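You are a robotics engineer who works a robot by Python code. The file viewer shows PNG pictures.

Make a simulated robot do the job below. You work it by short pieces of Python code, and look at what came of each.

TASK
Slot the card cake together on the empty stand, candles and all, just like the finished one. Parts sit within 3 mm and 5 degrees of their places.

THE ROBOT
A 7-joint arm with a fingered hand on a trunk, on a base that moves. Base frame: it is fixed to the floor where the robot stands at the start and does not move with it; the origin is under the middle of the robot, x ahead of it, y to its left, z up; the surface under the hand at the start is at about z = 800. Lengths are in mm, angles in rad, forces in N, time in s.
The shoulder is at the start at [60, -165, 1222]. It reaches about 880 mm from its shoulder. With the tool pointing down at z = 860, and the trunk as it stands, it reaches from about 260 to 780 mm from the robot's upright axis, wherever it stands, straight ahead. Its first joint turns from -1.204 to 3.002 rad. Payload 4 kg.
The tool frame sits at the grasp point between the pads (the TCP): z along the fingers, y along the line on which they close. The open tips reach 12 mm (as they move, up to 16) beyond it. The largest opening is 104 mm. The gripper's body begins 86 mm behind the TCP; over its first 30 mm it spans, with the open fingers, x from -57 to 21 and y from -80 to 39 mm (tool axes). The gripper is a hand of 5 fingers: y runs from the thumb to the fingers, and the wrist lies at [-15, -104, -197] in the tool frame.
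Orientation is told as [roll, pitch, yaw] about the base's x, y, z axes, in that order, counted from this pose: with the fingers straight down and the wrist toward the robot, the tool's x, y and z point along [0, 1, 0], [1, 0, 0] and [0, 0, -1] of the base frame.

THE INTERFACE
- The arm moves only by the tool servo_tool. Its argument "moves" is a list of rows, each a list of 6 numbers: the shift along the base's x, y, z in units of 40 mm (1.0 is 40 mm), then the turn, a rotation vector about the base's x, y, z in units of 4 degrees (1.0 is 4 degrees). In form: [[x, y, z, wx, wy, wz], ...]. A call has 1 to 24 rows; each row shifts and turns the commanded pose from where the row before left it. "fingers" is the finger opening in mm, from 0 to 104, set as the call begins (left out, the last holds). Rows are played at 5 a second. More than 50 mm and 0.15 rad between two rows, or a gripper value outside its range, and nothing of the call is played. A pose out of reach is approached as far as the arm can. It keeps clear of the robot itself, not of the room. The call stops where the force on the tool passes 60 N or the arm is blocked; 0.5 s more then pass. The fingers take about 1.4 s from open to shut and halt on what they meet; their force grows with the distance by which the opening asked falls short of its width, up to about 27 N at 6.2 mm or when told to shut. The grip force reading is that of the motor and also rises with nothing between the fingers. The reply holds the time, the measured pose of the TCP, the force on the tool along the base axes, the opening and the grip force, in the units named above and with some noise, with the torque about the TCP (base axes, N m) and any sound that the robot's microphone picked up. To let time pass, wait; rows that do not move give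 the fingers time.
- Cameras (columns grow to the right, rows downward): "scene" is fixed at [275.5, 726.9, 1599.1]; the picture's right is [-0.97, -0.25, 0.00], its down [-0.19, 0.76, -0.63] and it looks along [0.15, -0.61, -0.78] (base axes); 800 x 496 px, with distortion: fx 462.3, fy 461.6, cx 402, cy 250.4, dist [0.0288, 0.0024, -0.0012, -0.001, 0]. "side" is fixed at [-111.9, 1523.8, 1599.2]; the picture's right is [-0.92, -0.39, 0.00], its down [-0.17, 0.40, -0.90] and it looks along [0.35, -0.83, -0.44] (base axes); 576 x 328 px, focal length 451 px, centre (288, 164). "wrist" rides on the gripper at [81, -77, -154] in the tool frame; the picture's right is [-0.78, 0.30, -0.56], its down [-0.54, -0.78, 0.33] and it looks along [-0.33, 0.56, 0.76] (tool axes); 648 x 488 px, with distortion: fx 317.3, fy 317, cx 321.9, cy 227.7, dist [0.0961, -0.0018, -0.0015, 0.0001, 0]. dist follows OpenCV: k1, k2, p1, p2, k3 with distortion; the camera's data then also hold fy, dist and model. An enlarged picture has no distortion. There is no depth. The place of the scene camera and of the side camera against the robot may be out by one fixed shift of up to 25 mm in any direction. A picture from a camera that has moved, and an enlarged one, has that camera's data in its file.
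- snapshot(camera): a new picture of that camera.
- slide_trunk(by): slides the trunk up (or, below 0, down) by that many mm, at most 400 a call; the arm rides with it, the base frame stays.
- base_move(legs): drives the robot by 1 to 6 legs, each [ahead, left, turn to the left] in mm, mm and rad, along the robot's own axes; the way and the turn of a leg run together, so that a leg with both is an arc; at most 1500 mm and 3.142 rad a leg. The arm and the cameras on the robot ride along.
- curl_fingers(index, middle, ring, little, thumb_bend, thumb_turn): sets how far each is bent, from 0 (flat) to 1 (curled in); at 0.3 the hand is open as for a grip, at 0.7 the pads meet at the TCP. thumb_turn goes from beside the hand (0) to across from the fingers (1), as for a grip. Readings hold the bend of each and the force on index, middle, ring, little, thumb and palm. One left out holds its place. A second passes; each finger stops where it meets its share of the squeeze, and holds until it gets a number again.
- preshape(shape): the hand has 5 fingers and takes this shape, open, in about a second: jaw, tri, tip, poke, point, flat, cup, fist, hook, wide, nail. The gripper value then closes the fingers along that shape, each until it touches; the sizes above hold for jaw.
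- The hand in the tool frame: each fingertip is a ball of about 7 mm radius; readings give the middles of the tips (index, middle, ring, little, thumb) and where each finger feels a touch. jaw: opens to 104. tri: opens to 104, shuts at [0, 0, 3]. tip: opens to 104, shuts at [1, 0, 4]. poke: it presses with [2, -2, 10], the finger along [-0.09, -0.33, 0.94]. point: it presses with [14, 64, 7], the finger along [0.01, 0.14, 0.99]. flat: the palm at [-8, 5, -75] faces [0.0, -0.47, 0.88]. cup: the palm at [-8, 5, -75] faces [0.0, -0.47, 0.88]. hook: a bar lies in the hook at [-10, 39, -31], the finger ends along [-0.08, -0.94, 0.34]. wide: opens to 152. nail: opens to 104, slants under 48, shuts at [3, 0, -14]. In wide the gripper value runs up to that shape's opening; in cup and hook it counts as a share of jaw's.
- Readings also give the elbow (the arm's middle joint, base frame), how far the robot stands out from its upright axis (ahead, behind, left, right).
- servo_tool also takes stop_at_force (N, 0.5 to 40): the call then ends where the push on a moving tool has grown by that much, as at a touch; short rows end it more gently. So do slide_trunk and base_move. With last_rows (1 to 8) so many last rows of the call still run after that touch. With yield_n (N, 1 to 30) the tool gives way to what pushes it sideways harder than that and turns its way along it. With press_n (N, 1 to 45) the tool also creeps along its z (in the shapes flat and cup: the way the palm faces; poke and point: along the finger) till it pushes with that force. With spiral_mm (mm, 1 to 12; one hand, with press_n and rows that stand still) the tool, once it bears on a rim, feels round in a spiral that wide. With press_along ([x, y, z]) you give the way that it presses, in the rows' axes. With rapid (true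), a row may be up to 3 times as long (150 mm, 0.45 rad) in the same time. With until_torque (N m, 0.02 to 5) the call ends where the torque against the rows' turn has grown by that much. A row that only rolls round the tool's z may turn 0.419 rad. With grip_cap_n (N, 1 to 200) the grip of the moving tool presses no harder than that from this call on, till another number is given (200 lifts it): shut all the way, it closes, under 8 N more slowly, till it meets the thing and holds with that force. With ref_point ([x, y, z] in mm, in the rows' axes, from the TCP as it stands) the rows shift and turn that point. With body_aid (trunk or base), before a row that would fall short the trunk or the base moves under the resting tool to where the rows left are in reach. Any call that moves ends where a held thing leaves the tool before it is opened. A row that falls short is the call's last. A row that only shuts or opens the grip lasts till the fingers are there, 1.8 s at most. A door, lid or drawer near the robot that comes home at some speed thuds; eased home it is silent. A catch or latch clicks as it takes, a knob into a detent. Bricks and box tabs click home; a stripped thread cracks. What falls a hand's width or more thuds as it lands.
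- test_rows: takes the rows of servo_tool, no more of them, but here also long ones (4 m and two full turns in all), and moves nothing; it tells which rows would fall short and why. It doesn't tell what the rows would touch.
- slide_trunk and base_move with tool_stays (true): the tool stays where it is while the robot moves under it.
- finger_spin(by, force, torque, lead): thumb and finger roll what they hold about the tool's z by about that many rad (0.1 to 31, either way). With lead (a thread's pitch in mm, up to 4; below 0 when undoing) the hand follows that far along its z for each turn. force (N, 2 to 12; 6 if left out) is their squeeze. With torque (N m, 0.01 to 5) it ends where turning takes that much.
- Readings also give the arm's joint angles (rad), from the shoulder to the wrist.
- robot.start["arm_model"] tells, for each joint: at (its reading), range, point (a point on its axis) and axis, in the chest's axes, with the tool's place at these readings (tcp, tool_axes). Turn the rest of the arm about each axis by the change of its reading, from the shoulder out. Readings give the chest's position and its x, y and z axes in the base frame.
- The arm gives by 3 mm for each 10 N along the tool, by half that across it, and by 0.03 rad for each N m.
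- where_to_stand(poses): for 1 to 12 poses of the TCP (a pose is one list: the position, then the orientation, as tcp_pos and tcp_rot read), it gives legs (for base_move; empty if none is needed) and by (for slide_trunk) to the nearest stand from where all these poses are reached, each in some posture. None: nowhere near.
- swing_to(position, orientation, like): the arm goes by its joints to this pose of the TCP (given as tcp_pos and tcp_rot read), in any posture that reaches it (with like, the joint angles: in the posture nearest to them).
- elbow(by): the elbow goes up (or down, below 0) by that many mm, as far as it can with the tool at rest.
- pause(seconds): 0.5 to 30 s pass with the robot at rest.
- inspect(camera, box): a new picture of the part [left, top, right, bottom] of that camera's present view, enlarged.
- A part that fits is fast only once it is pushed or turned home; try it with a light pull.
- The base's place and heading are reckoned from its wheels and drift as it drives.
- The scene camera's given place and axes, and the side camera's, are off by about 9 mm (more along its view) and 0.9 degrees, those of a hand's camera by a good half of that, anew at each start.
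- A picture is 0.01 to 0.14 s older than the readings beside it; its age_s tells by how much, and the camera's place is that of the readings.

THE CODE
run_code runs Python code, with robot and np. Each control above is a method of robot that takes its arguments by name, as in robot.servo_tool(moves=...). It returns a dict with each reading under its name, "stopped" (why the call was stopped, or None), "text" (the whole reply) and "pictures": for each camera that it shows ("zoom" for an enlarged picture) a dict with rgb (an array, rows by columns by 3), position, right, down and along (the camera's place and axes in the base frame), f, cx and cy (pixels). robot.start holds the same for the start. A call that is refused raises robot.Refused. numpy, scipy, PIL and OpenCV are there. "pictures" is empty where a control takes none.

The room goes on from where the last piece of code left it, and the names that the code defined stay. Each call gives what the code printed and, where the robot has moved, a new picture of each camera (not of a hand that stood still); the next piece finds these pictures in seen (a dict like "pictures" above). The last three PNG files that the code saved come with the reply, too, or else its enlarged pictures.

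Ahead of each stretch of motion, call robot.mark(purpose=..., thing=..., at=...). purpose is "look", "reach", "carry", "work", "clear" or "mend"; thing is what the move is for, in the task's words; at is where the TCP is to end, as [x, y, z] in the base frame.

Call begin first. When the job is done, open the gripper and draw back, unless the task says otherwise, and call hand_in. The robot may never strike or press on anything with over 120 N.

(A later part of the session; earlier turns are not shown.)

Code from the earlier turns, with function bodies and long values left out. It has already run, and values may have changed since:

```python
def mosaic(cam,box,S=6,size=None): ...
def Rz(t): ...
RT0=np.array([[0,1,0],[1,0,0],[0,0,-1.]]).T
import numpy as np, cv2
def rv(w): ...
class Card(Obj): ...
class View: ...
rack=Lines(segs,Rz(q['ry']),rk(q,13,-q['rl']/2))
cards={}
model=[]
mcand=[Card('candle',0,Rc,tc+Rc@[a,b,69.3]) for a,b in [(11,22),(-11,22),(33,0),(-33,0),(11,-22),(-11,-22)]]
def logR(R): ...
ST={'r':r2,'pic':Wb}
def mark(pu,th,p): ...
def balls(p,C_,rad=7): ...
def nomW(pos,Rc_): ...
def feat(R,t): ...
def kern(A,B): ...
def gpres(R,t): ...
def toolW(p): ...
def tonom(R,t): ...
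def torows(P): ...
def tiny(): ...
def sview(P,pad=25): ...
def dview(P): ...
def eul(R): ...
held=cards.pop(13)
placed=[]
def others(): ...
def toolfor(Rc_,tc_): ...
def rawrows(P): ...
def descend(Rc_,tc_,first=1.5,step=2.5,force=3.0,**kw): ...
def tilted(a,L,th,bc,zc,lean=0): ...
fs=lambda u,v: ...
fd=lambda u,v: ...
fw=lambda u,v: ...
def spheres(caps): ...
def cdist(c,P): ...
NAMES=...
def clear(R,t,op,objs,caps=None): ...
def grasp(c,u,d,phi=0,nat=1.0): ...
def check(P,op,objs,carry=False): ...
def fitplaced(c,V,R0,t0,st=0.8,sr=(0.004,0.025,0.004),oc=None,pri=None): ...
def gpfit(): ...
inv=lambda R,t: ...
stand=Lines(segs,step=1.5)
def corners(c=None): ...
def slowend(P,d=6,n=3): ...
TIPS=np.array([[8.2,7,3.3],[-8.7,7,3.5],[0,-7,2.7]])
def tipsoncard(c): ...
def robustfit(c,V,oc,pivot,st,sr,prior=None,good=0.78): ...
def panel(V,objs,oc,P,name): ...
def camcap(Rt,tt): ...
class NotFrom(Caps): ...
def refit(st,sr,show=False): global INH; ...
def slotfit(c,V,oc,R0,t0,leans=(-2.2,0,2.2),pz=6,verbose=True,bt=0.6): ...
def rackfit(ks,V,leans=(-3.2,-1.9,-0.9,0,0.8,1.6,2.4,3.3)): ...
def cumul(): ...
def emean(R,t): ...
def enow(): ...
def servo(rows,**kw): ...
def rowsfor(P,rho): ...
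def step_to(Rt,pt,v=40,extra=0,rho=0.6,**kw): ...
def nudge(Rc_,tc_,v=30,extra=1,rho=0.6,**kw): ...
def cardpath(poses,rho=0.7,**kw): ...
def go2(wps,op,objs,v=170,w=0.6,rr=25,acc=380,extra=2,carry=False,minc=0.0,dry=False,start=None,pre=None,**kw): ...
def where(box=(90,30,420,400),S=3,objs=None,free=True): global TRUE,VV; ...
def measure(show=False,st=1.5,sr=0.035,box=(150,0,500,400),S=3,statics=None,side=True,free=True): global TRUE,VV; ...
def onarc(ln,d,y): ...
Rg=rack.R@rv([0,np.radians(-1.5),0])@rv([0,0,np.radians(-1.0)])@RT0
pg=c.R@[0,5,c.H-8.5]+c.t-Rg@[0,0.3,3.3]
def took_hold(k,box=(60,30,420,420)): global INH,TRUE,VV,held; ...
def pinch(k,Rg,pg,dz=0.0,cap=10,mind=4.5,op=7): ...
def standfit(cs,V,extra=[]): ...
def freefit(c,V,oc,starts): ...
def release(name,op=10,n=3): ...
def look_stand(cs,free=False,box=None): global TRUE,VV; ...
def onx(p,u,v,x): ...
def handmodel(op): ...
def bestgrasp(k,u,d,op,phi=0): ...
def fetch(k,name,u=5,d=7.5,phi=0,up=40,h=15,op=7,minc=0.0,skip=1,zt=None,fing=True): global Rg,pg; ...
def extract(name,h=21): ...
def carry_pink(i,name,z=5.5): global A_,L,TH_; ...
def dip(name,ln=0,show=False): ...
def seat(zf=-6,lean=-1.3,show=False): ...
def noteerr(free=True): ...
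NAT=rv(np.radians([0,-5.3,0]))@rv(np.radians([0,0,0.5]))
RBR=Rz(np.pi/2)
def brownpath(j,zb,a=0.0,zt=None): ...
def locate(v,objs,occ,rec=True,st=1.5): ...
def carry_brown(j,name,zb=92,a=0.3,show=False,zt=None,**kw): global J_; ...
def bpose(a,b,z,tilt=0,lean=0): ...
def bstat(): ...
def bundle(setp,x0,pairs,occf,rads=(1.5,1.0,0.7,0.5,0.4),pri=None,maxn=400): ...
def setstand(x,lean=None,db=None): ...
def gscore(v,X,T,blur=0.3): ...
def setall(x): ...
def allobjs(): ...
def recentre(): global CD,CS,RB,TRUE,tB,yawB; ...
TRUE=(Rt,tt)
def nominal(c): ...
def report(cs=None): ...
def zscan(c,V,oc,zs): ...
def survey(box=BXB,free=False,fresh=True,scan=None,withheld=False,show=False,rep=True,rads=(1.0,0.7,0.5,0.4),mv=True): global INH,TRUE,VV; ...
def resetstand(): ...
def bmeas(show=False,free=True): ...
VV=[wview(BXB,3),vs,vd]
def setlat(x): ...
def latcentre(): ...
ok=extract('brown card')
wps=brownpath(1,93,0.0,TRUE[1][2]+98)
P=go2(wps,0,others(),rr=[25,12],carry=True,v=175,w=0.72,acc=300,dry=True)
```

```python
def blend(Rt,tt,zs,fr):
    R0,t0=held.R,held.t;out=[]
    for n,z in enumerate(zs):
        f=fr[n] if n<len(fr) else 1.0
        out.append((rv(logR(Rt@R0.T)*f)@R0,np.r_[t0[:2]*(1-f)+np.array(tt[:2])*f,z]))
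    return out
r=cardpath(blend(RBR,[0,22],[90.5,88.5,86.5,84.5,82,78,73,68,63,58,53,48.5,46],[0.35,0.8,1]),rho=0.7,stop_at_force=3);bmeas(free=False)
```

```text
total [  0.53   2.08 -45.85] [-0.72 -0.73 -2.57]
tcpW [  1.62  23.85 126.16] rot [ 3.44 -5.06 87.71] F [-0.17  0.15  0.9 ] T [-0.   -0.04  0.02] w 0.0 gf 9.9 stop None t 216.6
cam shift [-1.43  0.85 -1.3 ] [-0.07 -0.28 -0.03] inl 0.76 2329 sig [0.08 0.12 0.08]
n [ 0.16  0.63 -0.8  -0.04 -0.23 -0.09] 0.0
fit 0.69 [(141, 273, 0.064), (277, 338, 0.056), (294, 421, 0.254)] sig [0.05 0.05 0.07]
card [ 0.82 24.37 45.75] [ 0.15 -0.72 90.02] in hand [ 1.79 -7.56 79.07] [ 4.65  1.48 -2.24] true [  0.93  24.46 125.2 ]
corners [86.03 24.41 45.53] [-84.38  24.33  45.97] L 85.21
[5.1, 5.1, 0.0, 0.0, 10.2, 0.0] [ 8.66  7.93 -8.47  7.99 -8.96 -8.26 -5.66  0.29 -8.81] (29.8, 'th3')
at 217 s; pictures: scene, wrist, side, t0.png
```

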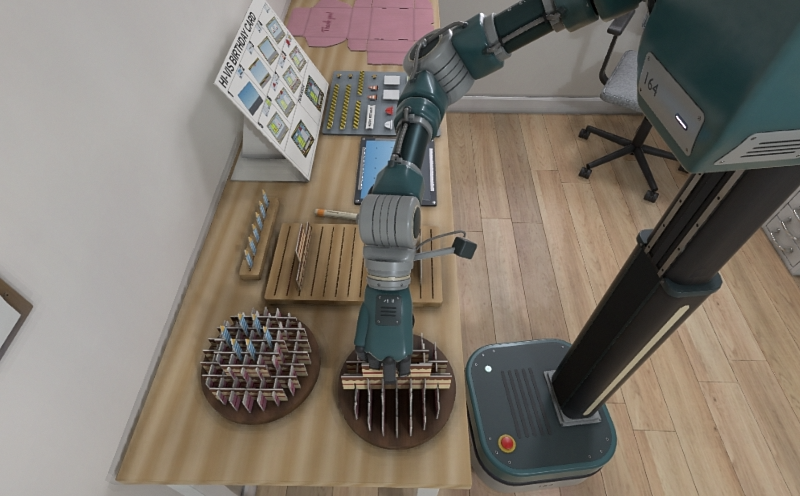

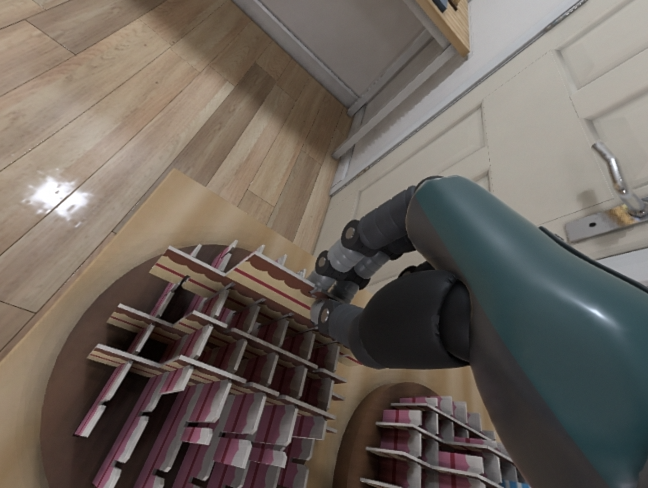

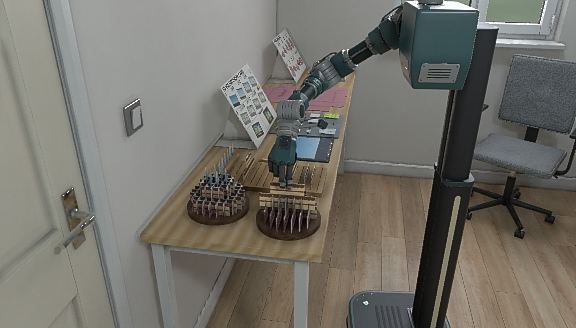

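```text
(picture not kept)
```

```python
r=cardpath(blend(bpose(0,0,0,lean=-0.3)[0],[0.2,22.2],[45,44,42.5,41,40.3],[0.5,1]),rho=0.4,stop_at_force=2.5);bmeas(free=False)
```

```text
total [-0.83 -1.59 -5.45] [-0.42 -0.15 -0.02]
tcpW [  0.23  24.31 118.38] rot [ 2.81 -5.11 87.82] F [ 0.24  0.14 -0.3 ] T [-0.02 -0.03 -0.01] w 0.0 gf 10.2 stop None t 217.9
cam shift [-0.29 -0.79 -0.05] [-0.14 -0.14 -0.09] inl 0.79 2302 sig [0.07 0.11 0.08]
n [ 0.38  0.41 -1.71 -0.03 -0.23  0.01] 0.0
fit 0.76 [(166, 253, 0.104), (254, 311, 0.075), (320, 408, 0.165)] sig [0.05 0.05 0.07]
card [ 0.46 22.42 38.74] [-0.23 -0.24 90.05] in hand [ 2.04 -7.5  79.25] [ 4.69  1.39 -2.25] true [  0.42  23.04 118.36]
corners [85.66 22.49 39.07] [-84.75  22.35  38.4 ] L 85.21
[5.0, 5.2, 0.1, 0.1, 10.2, 0.0] [ 8.52  7.56 -8.28  7.85 -9.33 -8.09 -5.81 -0.08 -8.64] (23.0, 'th3')
at 218 s; pictures: scene, wrist, side, t1.png
```

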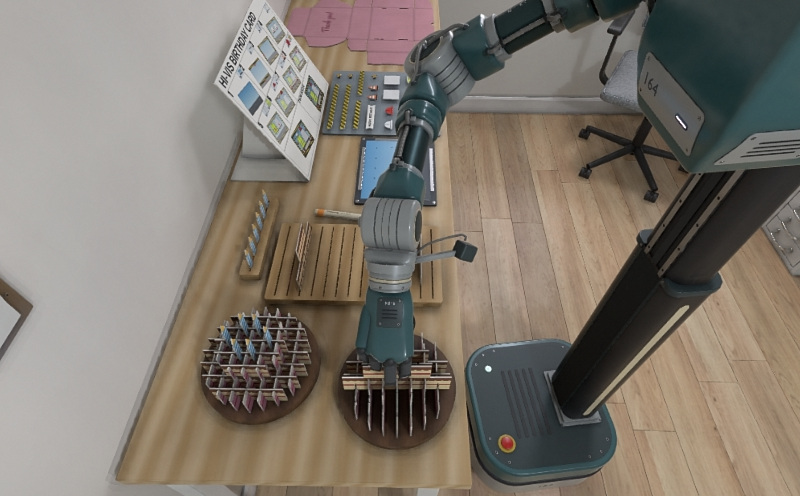

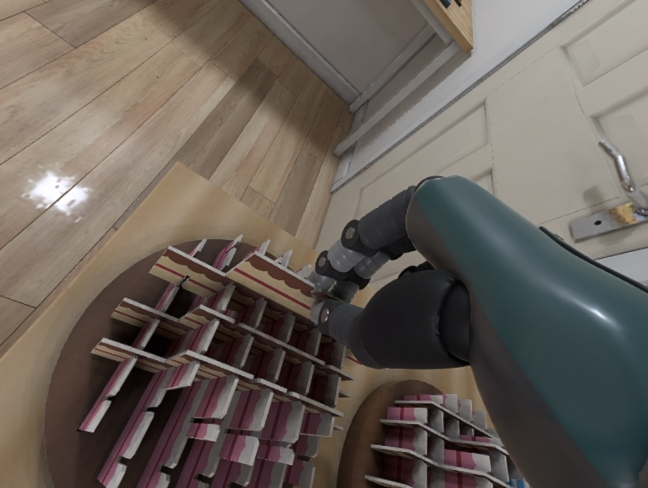

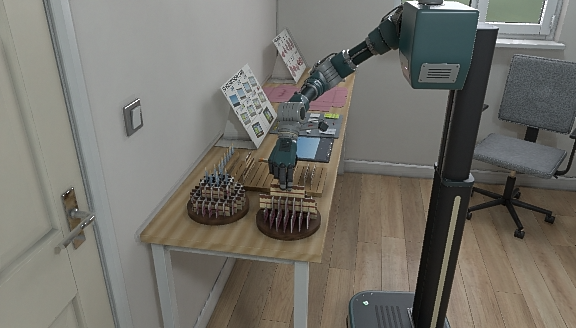

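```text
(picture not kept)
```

```python
def letgo(name,pos,op=7,n=2):
    held.pos=pos;mark('clear',name,TRUE[1])
    r=servo([[0]*6]*n,fingers=op);placed.append(held);held.zmin=1.0;print(np.array(r['fingertips'])[[0,1,4]].ravel(),r['finger forces'],[l for l in r['text'].split('\n') if 'sound' in l or 'heard' in l])
letgo('brown card',1)
resetstand();survey(scan=(held,np.arange(0,40,1.)),show=True,mv=False)
```

```text
tcpW [  0.2   24.29 118.77] rot [ 2.79 -5.15 87.83] F [0.46 0.61 0.2 ] T [ 0.01 -0.01  0.01] w 4.8 gf 0.0 stop None t 219.4
[  9.1   9.7   3.2  -9.6   9.9   3.8  -0.7 -11.1   3. ] [0.0, 0.0, 0.1, 0.1, 0.0, 0.1] []
z [(1.36, np.float64(0.0)), (1.31, np.float64(1.0)), (1.19, np.float64(2.0))]
cam shift [ 0.23 -0.82  0.29] [-0.04 -0.02 -0.1 ] inl 0.77 2724 sig [0.07 0.1  0.07]
survey 0.8 stand [0. 0. 0.] [0. 0. 0.]
n [ 0.7   0.52 -0.99  0.07 -0.11  0.05] 0.0
true [  0.74  23.15 119.08] [ 2.77 -5.1  87.77]
pink -3 d [ 0.2 -0.2  0.3] rot [ 0. -0.  0.]
pink 3 d [0.1 0.1 0.1] rot [0.2 0.  0.1]
pink 2 d [-0.1  0.1  0.2] rot [0.1 0.  0. ]
pink 1 d [-0.   0.   0.1] rot [ 0.1  0.1 -0. ]
pink 0 d [ 0.  -0.   0.1] rot [ 0.  0. -0.]
pink -1 d [ 0.  -0.   0.1] rot [0.  0.  0.1]
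pink -2 d [ 0.  -0.1  0.1] rot [0. 0. 0.]
brown 0 d [0.1 0.  0.2] rot [0.1 0.1 0.1]
brown -1 d [0.1 0.  0.2] rot [0.1 0.1 0.1]
brown 1 d [-0.   0.   0.2] rot [ 0.1  0.1 -0.1]
at 219 s; pictures: scene, wrist, side, sv89.png
```

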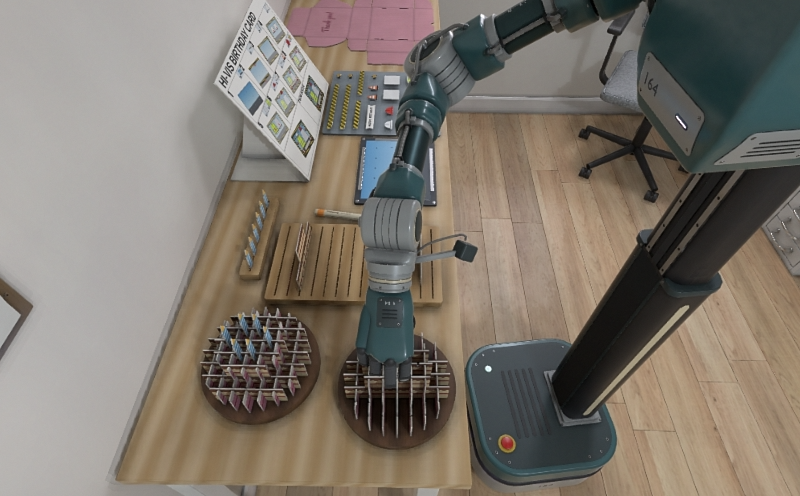

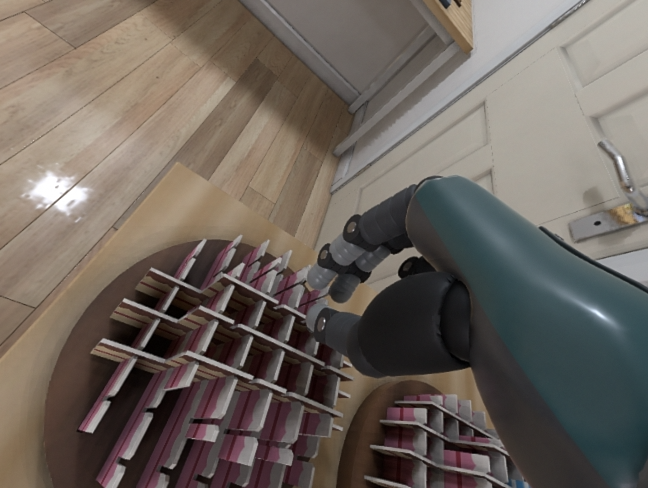

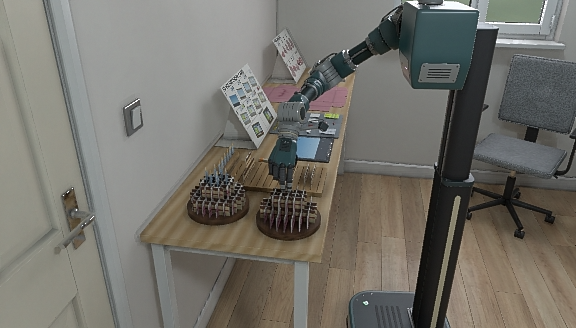

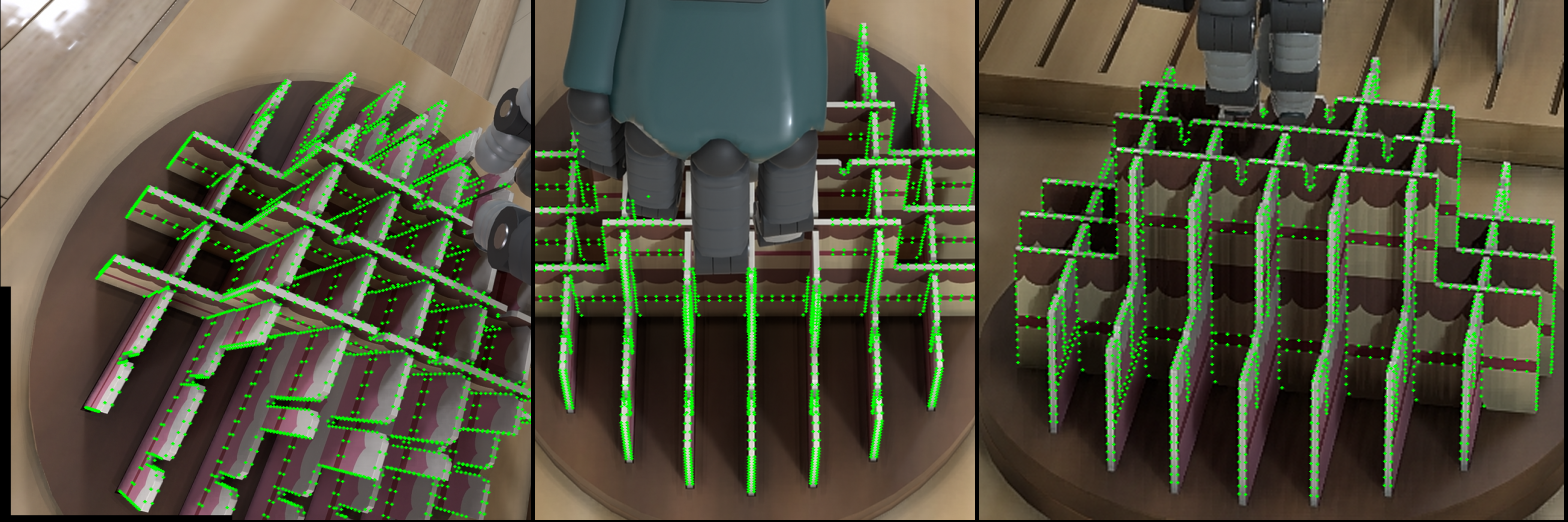

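```python
print(np.degrees(logR(NAT)),robot.start['arm_model']['joints'][6] if 'joints' in robot.start['arm_model'] else robot.start['arm_model'].keys())
print(ST['r']['joint angles'])
sb=Card('brown',3,RBR,np.zeros(3))
def lowest(j,yaw,u,phi,d=7,op=5,minc=1.2):
    sb.R=Rz(np.radians(yaw));zs=np.arange(44,10,-2.)
    lo=None
    for z in zs:
        sb.t=np.array([0,22*j,z]);R,t=grasp(sb,u,d,phi)
        c=clear(R,t,op,placed)
        if c[0]<minc: break
        lo=z
    return lo,c
for j,yaw in ((3,90),(-3,90)):
    for phi in (-30,-15,0,15,30):
        print(j,yaw,phi,[(u,lowest(j,yaw,u,phi)[0]) for u in (-50,-46,-42,-38,-35,-32,32,35,38,42,46,50)])
```

```text
[-0.02 -5.3   0.5 ] dict_keys(['at', 'range', 'point', 'axis', 'slides', 'tcp', 'tool_axes'])
[0.908, 0.318, -1.456, 1.585, 1.077, -0.756, -0.244]
3 90 -30 [(-50, np.float64(40.0)), (-46, np.float64(38.0)), (-42, np.float64(34.0)), (-38, np.float64(40.0)), (-35, np.float64(44.0)), (-32, None), (32, np.float64(40.0)), (35, np.float64(40.0)), (38, np.float64(40.0)), (42, np.float64(36.0)), (46, np.float64(16.0)), (50, np.float64(16.0))]
3 90 -15 [(-50, np.float64(38.0)), (-46, np.float64(38.0)), (-42, np.float64(36.0)), (-38, np.float64(30.0)), (-35, np.float64(38.0)), (-32, None), (32, np.float64(34.0)), (35, np.float64(36.0)), (38, np.float64(38.0)), (42, np.float64(38.0)), (46, np.float64(36.0)), (50, np.float64(16.0))]
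3 90 0 [(-50, np.float64(36.0)), (-46, np.float64(38.0)), (-42, np.float64(38.0)), (-38, np.float64(36.0)), (-35, np.float64(32.0)), (-32, np.float64(36.0)), (32, np.float64(44.0)), (35, np.float64(30.0)), (38, np.float64(34.0)), (42, np.float64(38.0)), (46, np.float64(38.0)), (50, np.float64(36.0))]
3 90 15 [(-50, np.float64(16.0)), (-46, np.float64(36.0)), (-42, np.float64(38.0)), (-38, np.float64(38.0)), (-35, np.float64(38.0)), (-32, np.float64(34.0)), (32, None), (35, np.float64(38.0)), (38, np.float64(32.0)), (42, np.float64(34.0)), (46, np.float64(38.0)), (50, np.float64(38.0))]
3 90 30 [(-50, np.float64(16.0)), (-46, np.float64(18.0)), (-42, np.float64(38.0)), (-38, np.float64(40.0)), (-35, np.float64(40.0)), (-32, np.float64(40.0)), (32, None), (35, None), (38, np.float64(40.0)), (42, np.float64(36.0)), (46, np.float64(36.0)), (50, np.float64(40.0))]
-3 90 -30 [(-50, np.float64(40.0)), (-46, None), (-42, None), (-38, None), (-35, None), (-32, None), (32, None), (35, None), (38, np.float64(34.0)), (42, np.float64(34.0)), (46, np.float64(36.0)), (50, np.float64(30.0))]
-3 90 -15 [(-50, np.float64(26.0)), (-46, np.float64(36.0)), (-42, np.float64(44.0)), (-38, None), (-35, None), (-32, None), (32, None), (35, None), (38, None), (42, np.float64(32.0)), (46, np.float64(36.0)), (50, np.float64(36.0))]
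-3 90 0 [(-50, np.float64(16.0)), (-46, np.float64(16.0)), (-42, np.float64(32.0)), (-38, None), (-35, None), (-32, None), (32, None), (35, None), (38, None), (42, np.float64(18.0)), (46, np.float64(34.0)), (50, np.float64(38.0))]
-3 90 15 [(-50, np.float64(16.0)), (-46, np.float64(16.0)), (-42, np.float64(16.0)), (-38, np.float64(40.0)), (-35, None), (-32, None), (32, None), (35, None), (38, None), (42, np.float64(42.0)), (46, np.float64(30.0)), (50, np.float64(36.0))]
-3 90 30 [(-50, np.float64(16.0)), (-46, np.float64(16.0)), (-42, np.float64(20.0)), (-38, np.float64(20.0)), (-35, None), (-32, None), (32, None), (35, None), (38, None), (42, None), (46, np.float64(42.0)), (50, np.float64(36.0))]
at 219 s; pictures: none, as the robot has not moved
```

```python
def evalg(k,j,u,phi,d,zb=19,op=5,yaw=90):
    c=cards[k];R,t=grasp(c,u,d,phi);T=(TIPS@R.T+t-c.t)@c.R-[0,0,c.H]
    cr=clear(R,t,7,[o for kk,o in cards.items() if kk!=k and not(k==12 and kk==11)])
    sb.R=Rz(np.radians(yaw));out=[]
    for z in (zb,zb+6,zb+12,zb+20):
        sb.t=np.array([0,22*j,z]);R,t=grasp(sb,u,d,phi);out.append(clear(R,t,op,placed)[:2])
    return 'end %.1f depth %.1f..%.1f'%(58.2-np.abs(T[:,1]).max(),-T[:,2].max(),-T[:,2].min()),cr[:2],min(out)
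for k in (11,12):
  for j,lst in ((-3,[(-46,0,7.5),(-46,8,8),(-45,12,8),(-44,15,8.5)]),(3,[(47,-20,9),(47,-25,9),(46,-30,9.5),(-46.5,25,9),(-46,30,9.5),(35.5,0,7.5),(36.5,3,7.5)])):
    for u,phi,d in lst: print(k,j,u,phi,d,evalg(k,j,u,phi,d))
am=robot.start['arm_model'];print(am['range'])
```

```text
11 -3 -46 0 7.5 ('end 3.6 depth 7.0..7.7', (-3.3, 'th3'), (1.9, 'mid2'))
11 -3 -46 8 8 ('end 3.6 depth 6.4..8.9', (-3.6, 'th3'), (3.2, 'th3'))
11 -3 -45 12 8 ('end 4.7 depth 5.8..9.5', (-3.7, 'th3'), (3.2, 'th3'))
11 -3 -44 15 8.5 ('end 5.8 depth 5.9..10.4', (-4.1, 'th3'), (2.6, 'th3'))
11 3 47 -20 9 ('end 3.3 depth 5.8..11.4', (-4.6, 'th3'), (1.4, 'th2'))
11 3 47 -25 9 ('end 3.5 depth 5.1..12.0', (-4.8, 'th3'), (2.2, 'th3'))
11 3 46 -30 9.5 ('end 4.8 depth 4.9..13.2', (-5.4, 'th3'), (1.6, 'th3'))
11 3 -46.5 25 9 ('end 3.7 depth 5.1..12.4', (-4.9, 'th3'), (2.1, 'th3'))
11 3 -46 30 9.5 ('end 4.6 depth 4.9..13.6', (-5.6, 'th3'), (1.4, 'th3'))
11 3 35.5 0 7.5 ('end 14.4 depth 7.0..7.7', (-3.2, 'th3'), (-1.3, 'th2'))
11 3 36.5 3 7.5 ('end 13.5 depth 6.6..7.7', (-3.2, 'th3'), (-0.9, 'th2'))
12 -3 -46 0 7.5 ('end 3.6 depth 7.0..7.7', (34.9, 'mid1'), (1.9, 'mid2'))
12 -3 -46 8 8 ('end 3.6 depth 6.4..8.9', (37.2, 'mid1'), (3.2, 'th3'))
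12 -3 -45 12 8 ('end 4.7 depth 5.8..9.5', (36.8, 'mid1'), (3.2, 'th3'))
12 -3 -44 15 8.5 ('end 5.8 depth 5.9..10.4', (36.0, 'mid1'), (2.6, 'th3'))
12 3 47 -20 9 ('end 3.3 depth 5.8..11.4', (33.4, 'mid1'), (1.4, 'th2'))
12 3 47 -25 9 ('end 3.5 depth 5.1..12.0', (34.7, 'mid1'), (2.2, 'th3'))
12 3 46 -30 9.5 ('end 4.8 depth 4.9..13.2', (35.6, 'mid1'), (1.6, 'th3'))
12 3 -46.5 25 9 ('end 3.7 depth 5.1..12.4', (33.9, 'mid1'), (2.1, 'th3'))
12 3 -46 30 9.5 ('end 4.6 depth 4.9..13.6', (32.7, 'mid1'), (1.4, 'th3'))
12 3 35.5 0 7.5 ('end 14.4 depth 7.0..7.7', (30.0, 'mid1'), (-1.3, 'th2'))
12 3 36.5 3 7.5 ('end 13.5 depth 6.6..7.7', (29.9, 'mid1'), (-0.9, 'th2'))
[[-1.15192, 2.96706], [-0.40143, 2.56563], [-2.56563, 2.56563], [0.03491, 2.51327], [-2.86234, 2.86234], [-2.00713, 2.00713], [-3.00197, 3.00197]]
at 219 s; pictures: none, as the robot has not moved
```

```python
print(NAMES)
c=cards[11];print(c.t,eul(c.R),cards[12].t,eul(cards[12].R))
for d in (6,6.5,7):
  for nat in (1,0.6,0.3):
    for op in (4,5):
      R=rack.R@rv([np.radians(2),0,0])@rv(logR(NAT)*nat)@RT0
      print(d,nat,op,[clear(R,c.R@[0,-46,c.H-d]+c.t-R@[0,y,3.2],op,[cards[12],cards[9]])[0] for y in (0.5,-0.5,-1.5)])
```

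```text
['idx3', 'idx2', 'idx1', 'mid3', 'mid2', 'mid1', 'th3', 'th2', 'thenar', 'inail', 'mnail', 'tnail', 'ring', 'ring1', 'lit', 'lit1', 'palm', 'palm', 'palm']
[ -25.65 -268.76  -14.78] [-0.1   0.13 -1.52] [ -49.52 -268.23  -14.77] [-0.07 -0.05 -1.46]
6 1 4 [-1.3, -0.5, 0.3]
6 1 5 [-1.7, -0.9, 0.0]
6 0.6 4 [-0.7, 0.1, 1.0]
6 0.6 5 [-1.0, -0.2, 0.6]
6 0.3 4 [-0.2, 0.6, 1.5]
6 0.3 5 [-0.5, 0.4, 1.2]
6.5 1 4 [-1.7, -0.8, -0.1]
6.5 1 5 [-2.0, -1.1, -0.3]
6.5 0.6 4 [-1.0, -0.1, 0.8]
6.5 0.6 5 [-1.4, -0.4, 0.4]
6.5 0.3 4 [-0.4, 0.4, 1.2]
6.5 0.3 5 [-0.8, 0.0, 0.9]
7 1 4 [-1.9, -1.2, -0.3]
7 1 5 [-2.3, -1.4, -0.7]
7 0.6 4 [-1.2, -0.4, 0.4]
7 0.6 5 [-1.6, -0.8, 0.1]
7 0.3 4 [-0.8, 0.1, 0.9]
7 0.3 5 [-1.1, -0.2, 0.7]
at 219 s; pictures: none, as the robot has not moved
```

```python
def gpose(k,u,d,phi,nat=1.0,y=0.4):
    c=cards[k];R=rack.R@rv([np.radians(phi),0,0])@rv(logR(NAT)*nat)@RT0
    return R,c.R@[0,u,c.H-d]+c.t-R@[0,y,3.2]
def fetch2(k,name,args,op,zt,h=14,via=None,dry=False,**kw):
    global Rg,pg
    Rg,pg=gpose(k,*args);R,t=TRUE
    wps=([(R,np.array([t[0],t[1],zt]))] if zt>t[2]+4 else [])+(via or [])+[(Rg,np.array([pg[0],pg[1]+10,max(pg[2]+60,100)])),(Rg,pg+[0,0,h])]
    if not dry: mark('reach',name,pg)
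    r=go2(wps,op,others(),rr=28,extra=2,minc=1,dry=dry,fingers=op,**kw)
    if dry: return r
    where();print('err',TRUE[1]-pg-[0,0,h],eul(TRUE[0]@Rg.T),np.array(r['fingertips'])[[0,1,4],1])
    rackfit([k-1,k,k+1],[VV[0],sview(np.vstack(cards[k].lines()))]);Rg,pg=gpose(k,*args)
A11=(-45.5,6.6,3,0.6,-0.9)
P=fetch2(11,'short brown card',A11,5,120,dry=True)
fetch2(11,'short brown card',A11,5,120)
```

```text
rows 21 clear (2.9, 'th3', ('brown', 3, [-26.0, -269.0]), [-26.0, -314.0, 41.0]) aim [ -26.04 -314.36   40.94] [ 2.89 -3.11 -1.23]
rows 21 clear (2.9, 'th3', ('brown', 3, [-26.0, -269.0]), [-26.0, -314.0, 41.0]) aim [ -26.04 -314.36   40.94] [ 2.89 -3.11 -1.23]
tcpW [ -25.24 -313.77   38.51] rot [ 2.93 -3.22 -1.09] F [ 0.46  1.02 -0.5 ] T [ 0.   -0.03 -0.01] w 4.1 gf 0.2 stop None t 224.1
cam shift [-1.24  0.31  0.36] [ 0.01 -0.07 -0.08] inl 0.74 1631 sig [0.05 0.13 0.15]
true [ -26.41 -313.54   38.94] [ 2.94 -3.29 -1.17]
n [-0.36  0.83 -2.    0.05 -0.18  0.05] 0.2
err [-0.37  0.82 -2.  ] [ 0.05 -0.18  0.05] [  9.7   9.9 -10. ]
brown 3 fit 0.81 t [ 0.04  0.01 -0.08] rot [ 0.02 -0.03 -0.05] top 0.01
brown 3 fit 0.93 t [ 0.11 -0.01 -0.06] rot [ 0.01 -0.18 -0.04] top -0.03
at 224 s; pictures: scene, wrist, side, t1.png
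```

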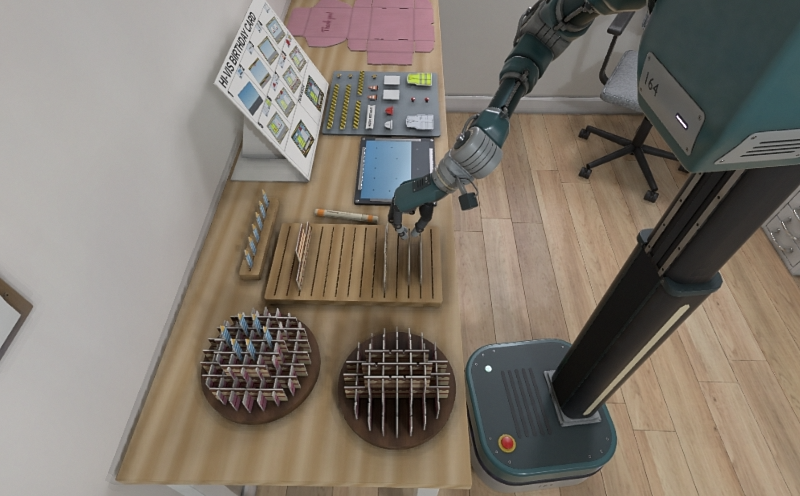

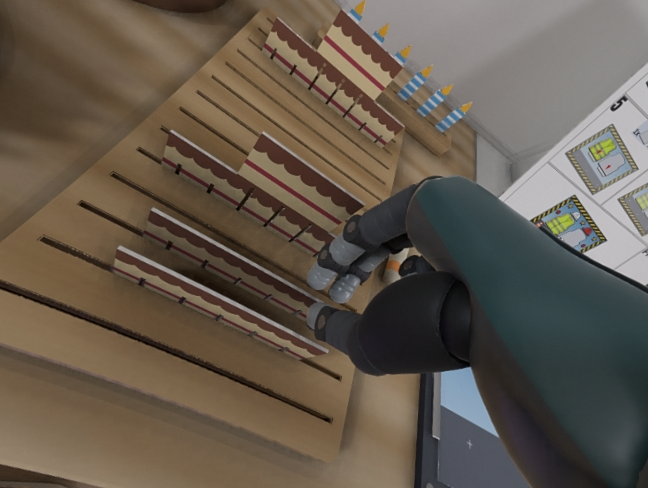

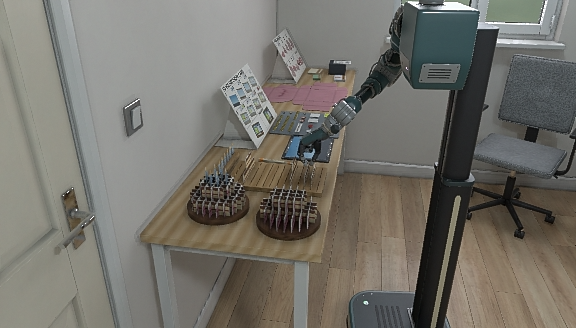

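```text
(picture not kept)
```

```python
ok=pinch(11,Rg,pg,op=5,mind=4.0);print(ok)
```

```text
step [  0.35  -0.88 -11.95] [-0.05  0.18 -0.05]
tcpW [ -23.9  -313.91   28.46] rot [ 2.98 -3.26 -1.25] F [ 1.41 -0.56  0.3 ] T [-0.02 -0.03  0.  ] w 4.1 gf 0.0 stop None t 225.1
cam shift [-1.72 -1.05 -0.75] [-0.05 -0.    0.04] inl 0.73 1565 sig [0.05 0.13 0.14]
true [ -25.56 -315.03   27.77] [ 2.93 -3.26 -1.2 ]
n [ 0.32 -0.21 -0.18  0.06 -0.23  0.05] 0.0
err [ 0.5  -0.61  0.78] tips [  8.36 -37.87  -5.03   8.49 -54.74  -6.12  -5.59 -46.14  -5.67] clear (0.7, 'th3', ('brown', 3, [-50.0, -268.0]))
tcpW [ -24.01 -313.87   28.6 ] rot [ 2.97 -3.28 -1.25] F [ 0.36 -0.61  0.3 ] T [0.   0.01 0.  ] w 0.0 gf 9.7 stop None t 226.7
[[9.1, 6.4, 4.6], [-9.5, 6.2, 3.5]] [0.6, -6.4, 1.9] [5.4, 3.8, 0.0, 0.0, 9.0, 0.0]
cam shift [-1.47 -0.89 -0.58] [-0.04  0.01  0.05] inl 0.7 1447 sig [0.06 0.14 0.16]
n [ 0.45  0.01  0.12  0.06 -0.25  0.05] 0.0
0.85 true [ -25.43 -314.81   28.07] card [ -25.82 -269.58  -13.79] [-0.69  2.15 -1.32] in hand [42.99 -3.76 44.  ] [ 5.38 -3.68  0.16]
tips [  7.1  -37.33  -5.78   7.22 -54.19  -7.06  -6.84 -45.55  -7.02]
True
at 227 s; pictures: scene, wrist, side, t0.png, t1.png
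```

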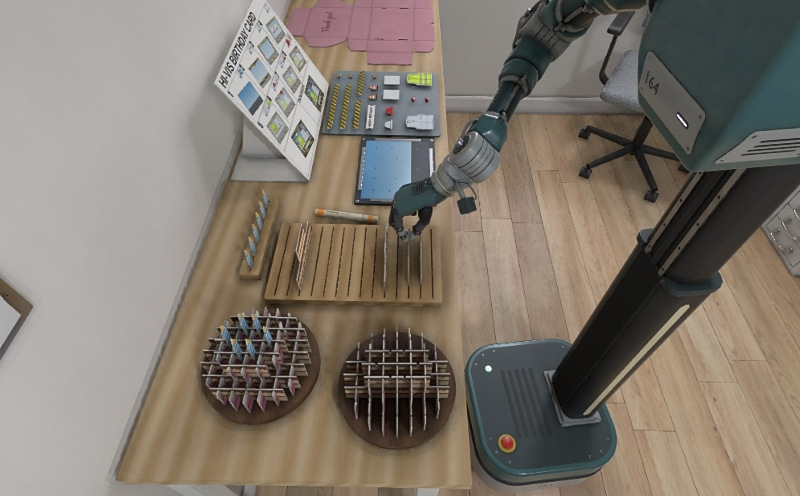

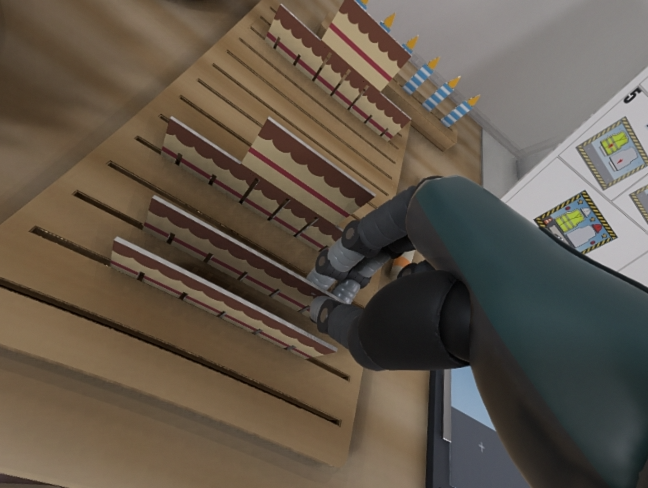

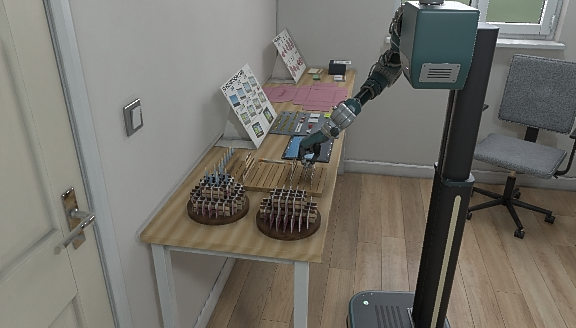

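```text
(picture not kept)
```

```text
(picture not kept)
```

```python
ok=extract('short brown card');print(ok)
```

```text
tcpW [ -25.67 -316.11   49.14] rot [ 3.03 -3.34 -1.16] F [-0.27 -0.65  1.2 ] T [ 0.01 -0.02  0.02] w 0.0 gf 10.2 stop None t 228.2
[5.1, 4.5, 0.0, 0.0, 9.3, 0.0]
cam shift [-0.34  1.24  0.68] [-0.1  0.1 -0. ] inl 0.72 1559 sig [0.07 0.15 0.17]
n [ 0.78 -0.31  0.88  0.06 -0.21  0.08] 0.0
fit 0.91 [(209, 235, 0.032), (148, 158, 0.084)] sig [0.06 0.06 0.11]
card [ -27.81 -270.16    7.82] [-0.84  2.3  -0.08] in hand [42.7  -4.87 44.06] [ 5.54 -3.79 -1.06] true [ -26.27 -315.13   49.82]
[  7.33 -37.33  -5.69   7.09 -54.18  -7.02  -6.79 -45.25  -6.98]
True
at 228 s; pictures: scene, wrist, side, t0.png
```

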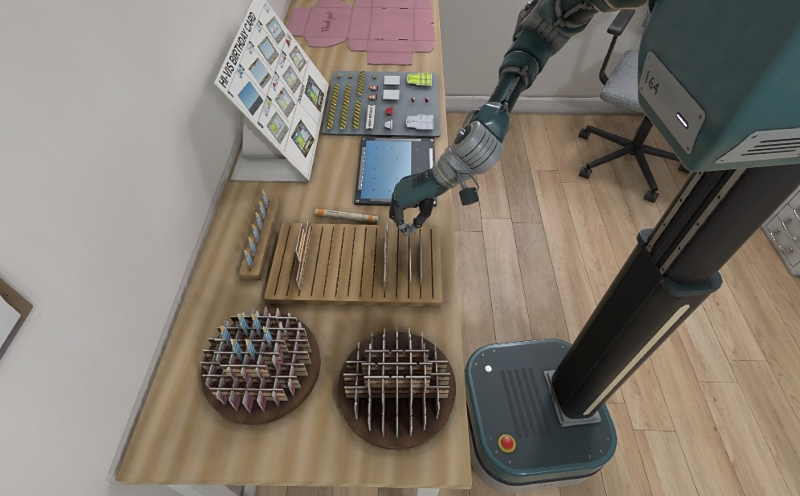

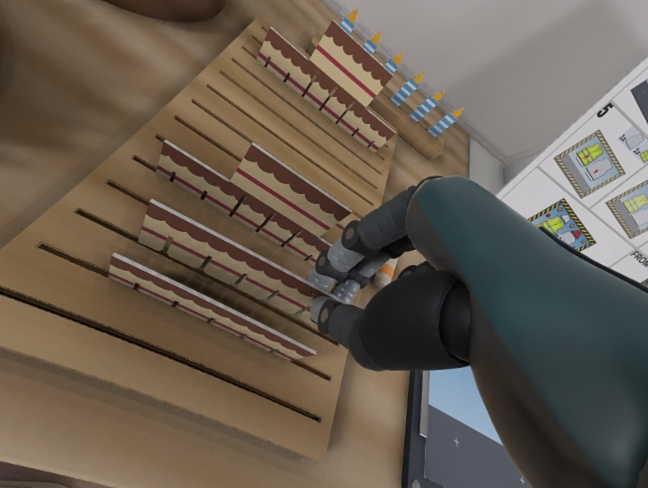

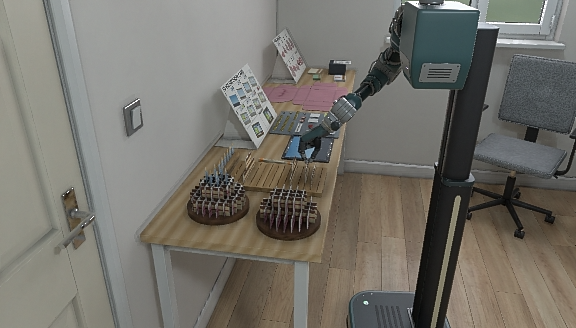

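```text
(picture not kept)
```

```python
Rt,pt=toolfor(RBR,np.array([0,-66.8,52.5]));R,t=TRUE
wps=[(R,np.array([t[0],t[1],128])),(Rt,np.array([pt[0],pt[1]-34,118])),(Rt,pt+[0,-5,6]),(Rt,pt)]
P=go2(wps,0,others(),rr=[25,22,4],carry=True,v=175,w=0.72,acc=300,dry=True)
print([check(P[i:i+2],0,others(),True)[0] for i in range(len(P)-1)])
```

```text
rows 20 clear (9.0, 'card', ('pink', 1, [-22.0, -0.0]), [46.0, -67.0, 94.0]) aim [ 45.58 -66.88  93.87] [ 7.31 -1.36 88.82]
[18.4, 18.4, 20.9, 41.3, 42.3, 36.1, 30.2, 24.4, 19.2, 20.2, 30.5, 46.2, 55.5, 58.7, 52.8, 44.4, 28.7, 18.7, 12.2, 9.0]
at 228 s; pictures: none, as the robot has not moved
```

```python
mark('carry','short brown card',pt-[0,0,33])
r=go2(wps,0,others(),rr=[25,22,4],carry=True,v=175,w=0.72,acc=300,extra=3,minc=3);print(r['finger forces'])
BXC=(0,150,480,488)
measure(box=BXC,st=1.5,sr=0.03,show=True,statics=[stand]+model+placed);bstat()
```

```text
rows 20 clear (9.0, 'card', ('pink', 1, [-22.0, -0.0]), [46.0, -67.0, 94.0]) aim [ 45.58 -66.88  93.87] [ 7.31 -1.36 88.82]
tcpW [ 45.71 -65.9   94.48] rot [ 7.27 -1.57 88.78] F [ 0.75 -0.71  0.7 ] T [-0.02  0.    0.02] w 0.0 gf 10.1 stop None t 232.9
[4.9, 4.4, 0.0, 0.0, 9.4, 0.1]
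cam shift [-0.26  0.32 -1.47] [ 0.08  0.09 -0.06] inl 0.83 1717 sig [0.1  0.21 0.12]
n [-0.27  1.42 -0.87  0.18 -0.06 -0.11] 0.0
fit 0.9 [(218, 235, 0.034), (176, 202, 0.052), (169, 187, 0.129)] sig [0.05 0.05 0.05]
card [ -0.35 -65.57  51.44] [-0.1   0.04 90.2 ] in hand [42.8  -5.29 44.17] [ 5.77 -3.82 -1.37] true [ 45.3  -65.46  93.  ]
corners [ 57.86 -65.36  51.54] [-58.56 -65.77  51.33] L 58.21
[4.9, 4.4, 0.0, 0.0, 9.4, 0.1] [  7.38 -37.52  -5.55   7.06 -54.37  -6.89  -6.77 -45.36  -6.9 ] (9.6, 'idx3')
at 233 s; pictures: scene, wrist, side
```

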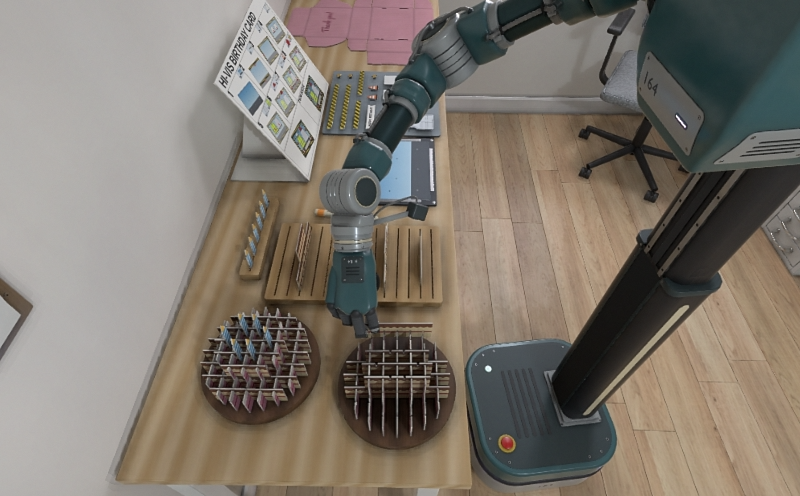

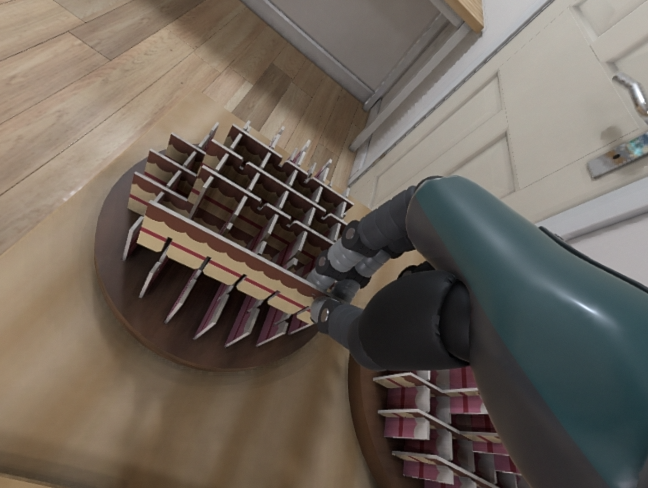

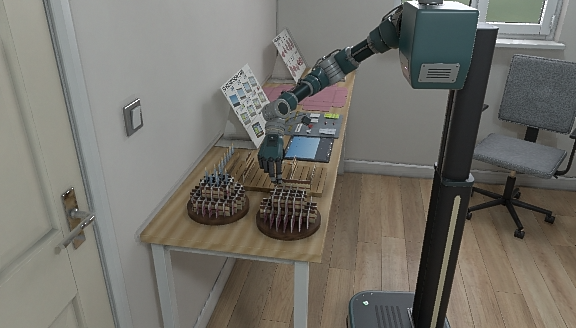

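```python
for z in (44,36,28,20): print(z,clear(*toolfor(*bpose(0,-66,z)),0,placed),clear(*toolfor(*bpose(0,-66,z)),5,placed)[:2])
def cmeas(box=BXC,show=False,free=False):
    f=measure(box=box,st=0.8,sr=0.015,show=show,statics=[stand]+model+placed,free=free);bstat();return f
r=cardpath(blend(RBR,[0,-66],[49.5,46.5,43.5,40,36,32,28,25.5],[0.6,1]),rho=0.4,stop_at_force=2.5);cmeas()
```

```text
44 (8.3, 'idx3', ('pink', 1, [22.0, 0.0])) (7.5, 'idx3')
36 (6.9, 'mid2', ('pink', 2, [44.0, 0.0])) (6.0, 'mid2')
28 (5.1, 'mid2', ('pink', 2, [44.0, 0.0])) (4.6, 'mid2')
20 (4.4, 'mid2', ('pink', 2, [44.0, 0.0])) (4.2, 'mid2')
total [  0.42  -0.62 -26.02] [ 0.04  0.1  -0.2 ]
tcpW [ 46.01 -67.46  64.81] rot [ 7.41 -1.42 88.66] F [-0.36  0.2   0.6 ] T [-0.02  0.01 -0.01] w 0.0 gf 10.1 stop None t 234.9
cam shift [-1.11  1.25  1.66] [-0.05 -0.38 -0.05] inl 0.71 1326 sig [0.12 0.25 0.16]
n [ 0.17 -0.04 -0.25 -0.14 -0.39  0.09] 0.0
fit 0.87 [(166, 185, 0.04), (145, 175, 0.065), (79, 86, 0.108)] sig [0.07 0.06 0.06]
card [  0.44 -66.72  25.54] [-0.07  0.13 90.25] in hand [42.9  -5.44 43.74] [ 5.73 -3.51 -1.5 ] true [ 45.96 -66.4   66.9 ]
corners [ 58.64 -66.46  25.61] [-57.77 -66.97  25.47] L 58.21
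[4.8, 4.5, 0.1, 0.1, 9.3, 0.0] [  7.51 -37.4   -5.77   7.14 -54.25  -7.02  -6.67 -45.21  -7.07] (4.9, 'mid2')
at 235 s; pictures: scene, wrist, side, t0.png
```

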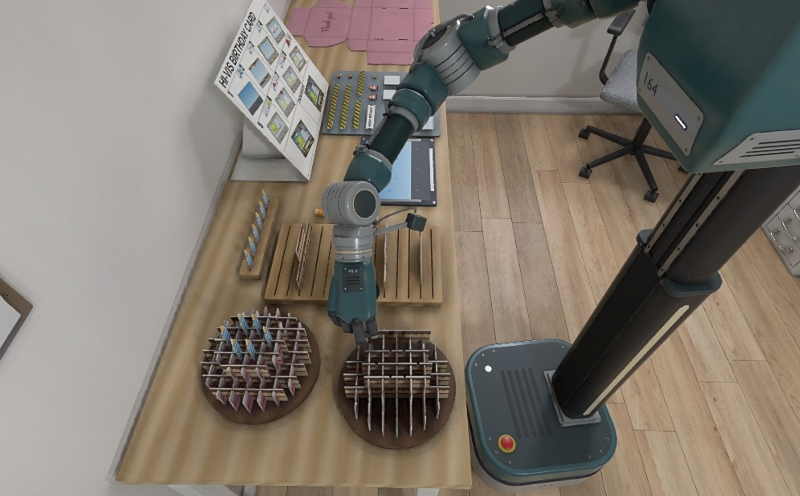

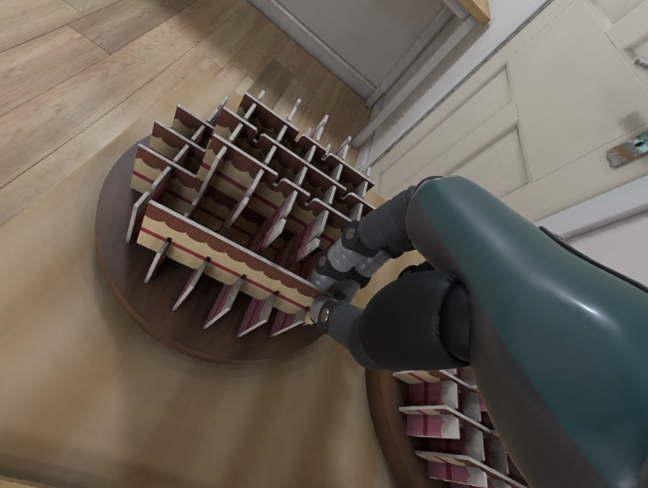

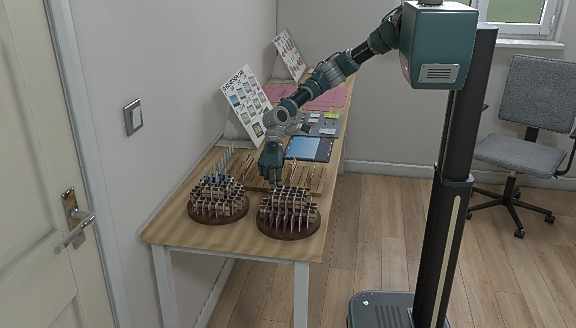

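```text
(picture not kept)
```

```python
r=cardpath(blend(RBR,[0.1,-66.1],[24,22,20.3,19.5],[0.6,1]),rho=0.6,stop_at_force=2.5);f=cmeas()
if f>0.7 and abs(held.t[1]+66)<1.3 and abs(held.t[0])<1.3 and held.t[2]<21.5:
    letgo('short brown card',-3,op=6)
    resetstand();survey(box=BXC,scan=(held,np.arange(0,24,1.)),show=True,mv=False)
```

```text
total [-0.28  0.33 -6.1 ] [ 0.13  0.07 -0.25]
tcpW [ 45.54 -65.95  62.36] rot [ 7.41 -1.69 88.34] F [ 0.39 -0.51 -0.3 ] T [0.01 0.02 0.04] w 0.0 gf 9.8 stop None t 236.0
cam shift [ 1.11 -0.04 -0.22] [-0.01  0.14 -0.13] inl 0.81 1298 sig [0.1  0.22 0.15]
n [ 0.92 -0.14  0.98 -0.    0.05 -0.12] 0.0
fit 0.9 [(160, 169, 0.035), (157, 180, 0.043), (71, 81, 0.151)] sig [0.06 0.06 0.06]
card [  0.75 -65.97  20.49] [ 0.03  0.03 89.8 ] in hand [42.83 -5.42 44.11] [ 5.83 -3.76 -1.48] true [ 46.49 -66.19  61.94]
corners [ 58.96 -66.17  20.45] [-57.45 -65.76  20.52] L 58.21
[4.9, 4.4, 0.0, 0.0, 9.5, 0.1] [  7.4  -37.52  -5.55   7.04 -54.37  -6.87  -6.77 -45.33  -6.91] (5.3, 'mid2')
tcpW [ 45.72 -66.    61.97] rot [ 7.42 -1.67 88.32] F [-0.44 -0.51  0.1 ] T [0.01 0.03 0.02] w 5.5 gf 0.1 stop None t 237.6
[  8.4  10.2   4.   -9.2   9.6   3.8  -0.9 -11.3   3.2] [0.0, 0.1, 0.0, 0.0, 0.0, 0.1] []
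z [(1.39, np.float64(0.0)), (1.35, np.float64(1.0)), (1.28, np.float64(2.0))]
cam shift [ 0.85  0.1  -0.16] [-0.06  0.09 -0.07] inl 0.76 1542 sig [0.1  0.21 0.14]
survey 0.79 stand [0. 0. 0.] [0. 0. 0.]
n [ 0.99 -0.09  0.55  0.05  0.02 -0.1 ] 0.0
true [ 46.57 -66.14  61.5 ] [ 7.52 -1.65 88.22]
pink -3 d [ 0.2 -0.1  0.3] rot [ 0.2 -0.   0. ]
pink 3 d [0.1 0.5 0.2] rot [0.5 0.  0.1]
pink 2 d [-0.   0.3  0.1] rot [0.2 0.  0.1]
pink 1 d [0.  0.3 0.1] rot [0.2 0.  0. ]
pink 0 d [-0.1 -0.2  0.2] rot [ 0.   0.1 -0. ]
pink -1 d [ 0.  -0.   0.1] rot [-0.   0.   0.1]
pink -2 d [0.1 0.1 0.3] rot [0.2 0.  0.1]
brown 0 d [0.2 0.  0.2] rot [0.1 0.  0.1]
brown -1 d [0.2 0.  0.2] rot [0.1 0.1 0.1]
brown 1 d [0.  0.  0.3] rot [ 0.1  0.1 -0.1]
brown -3 d [ 0.1 -0.1  0. ] rot [0.1 0.1 0.3]
at 238 s; pictures: scene, wrist, side, t1.png, sv97.png
```

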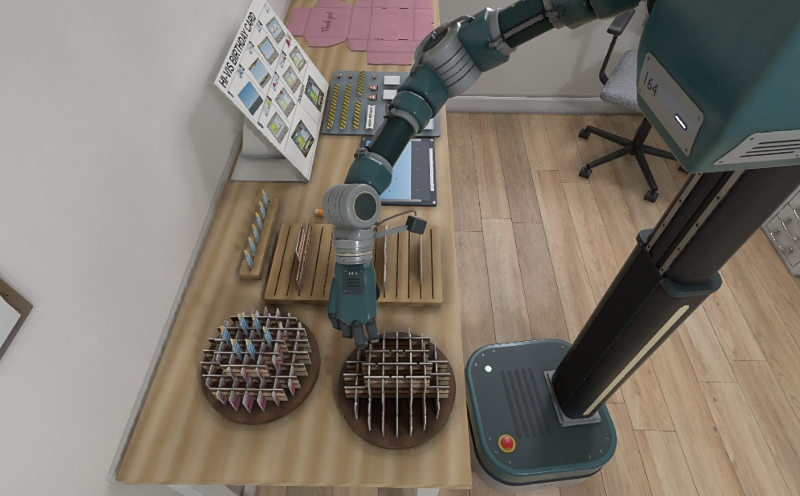

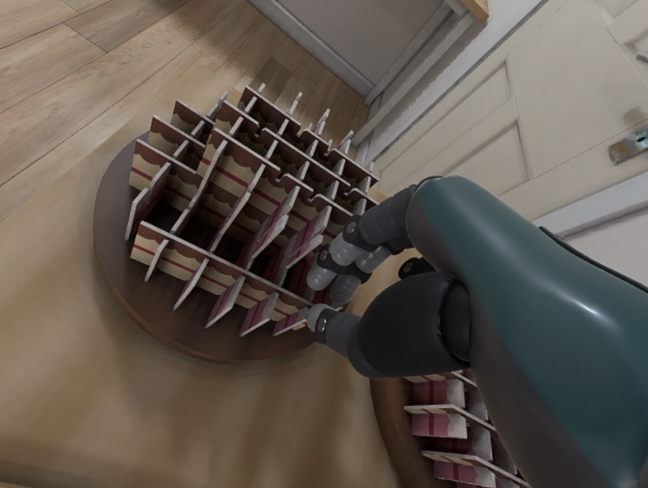

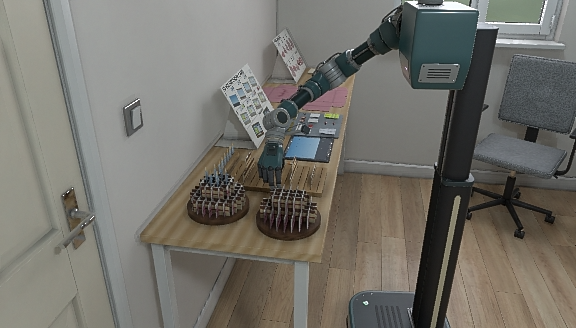

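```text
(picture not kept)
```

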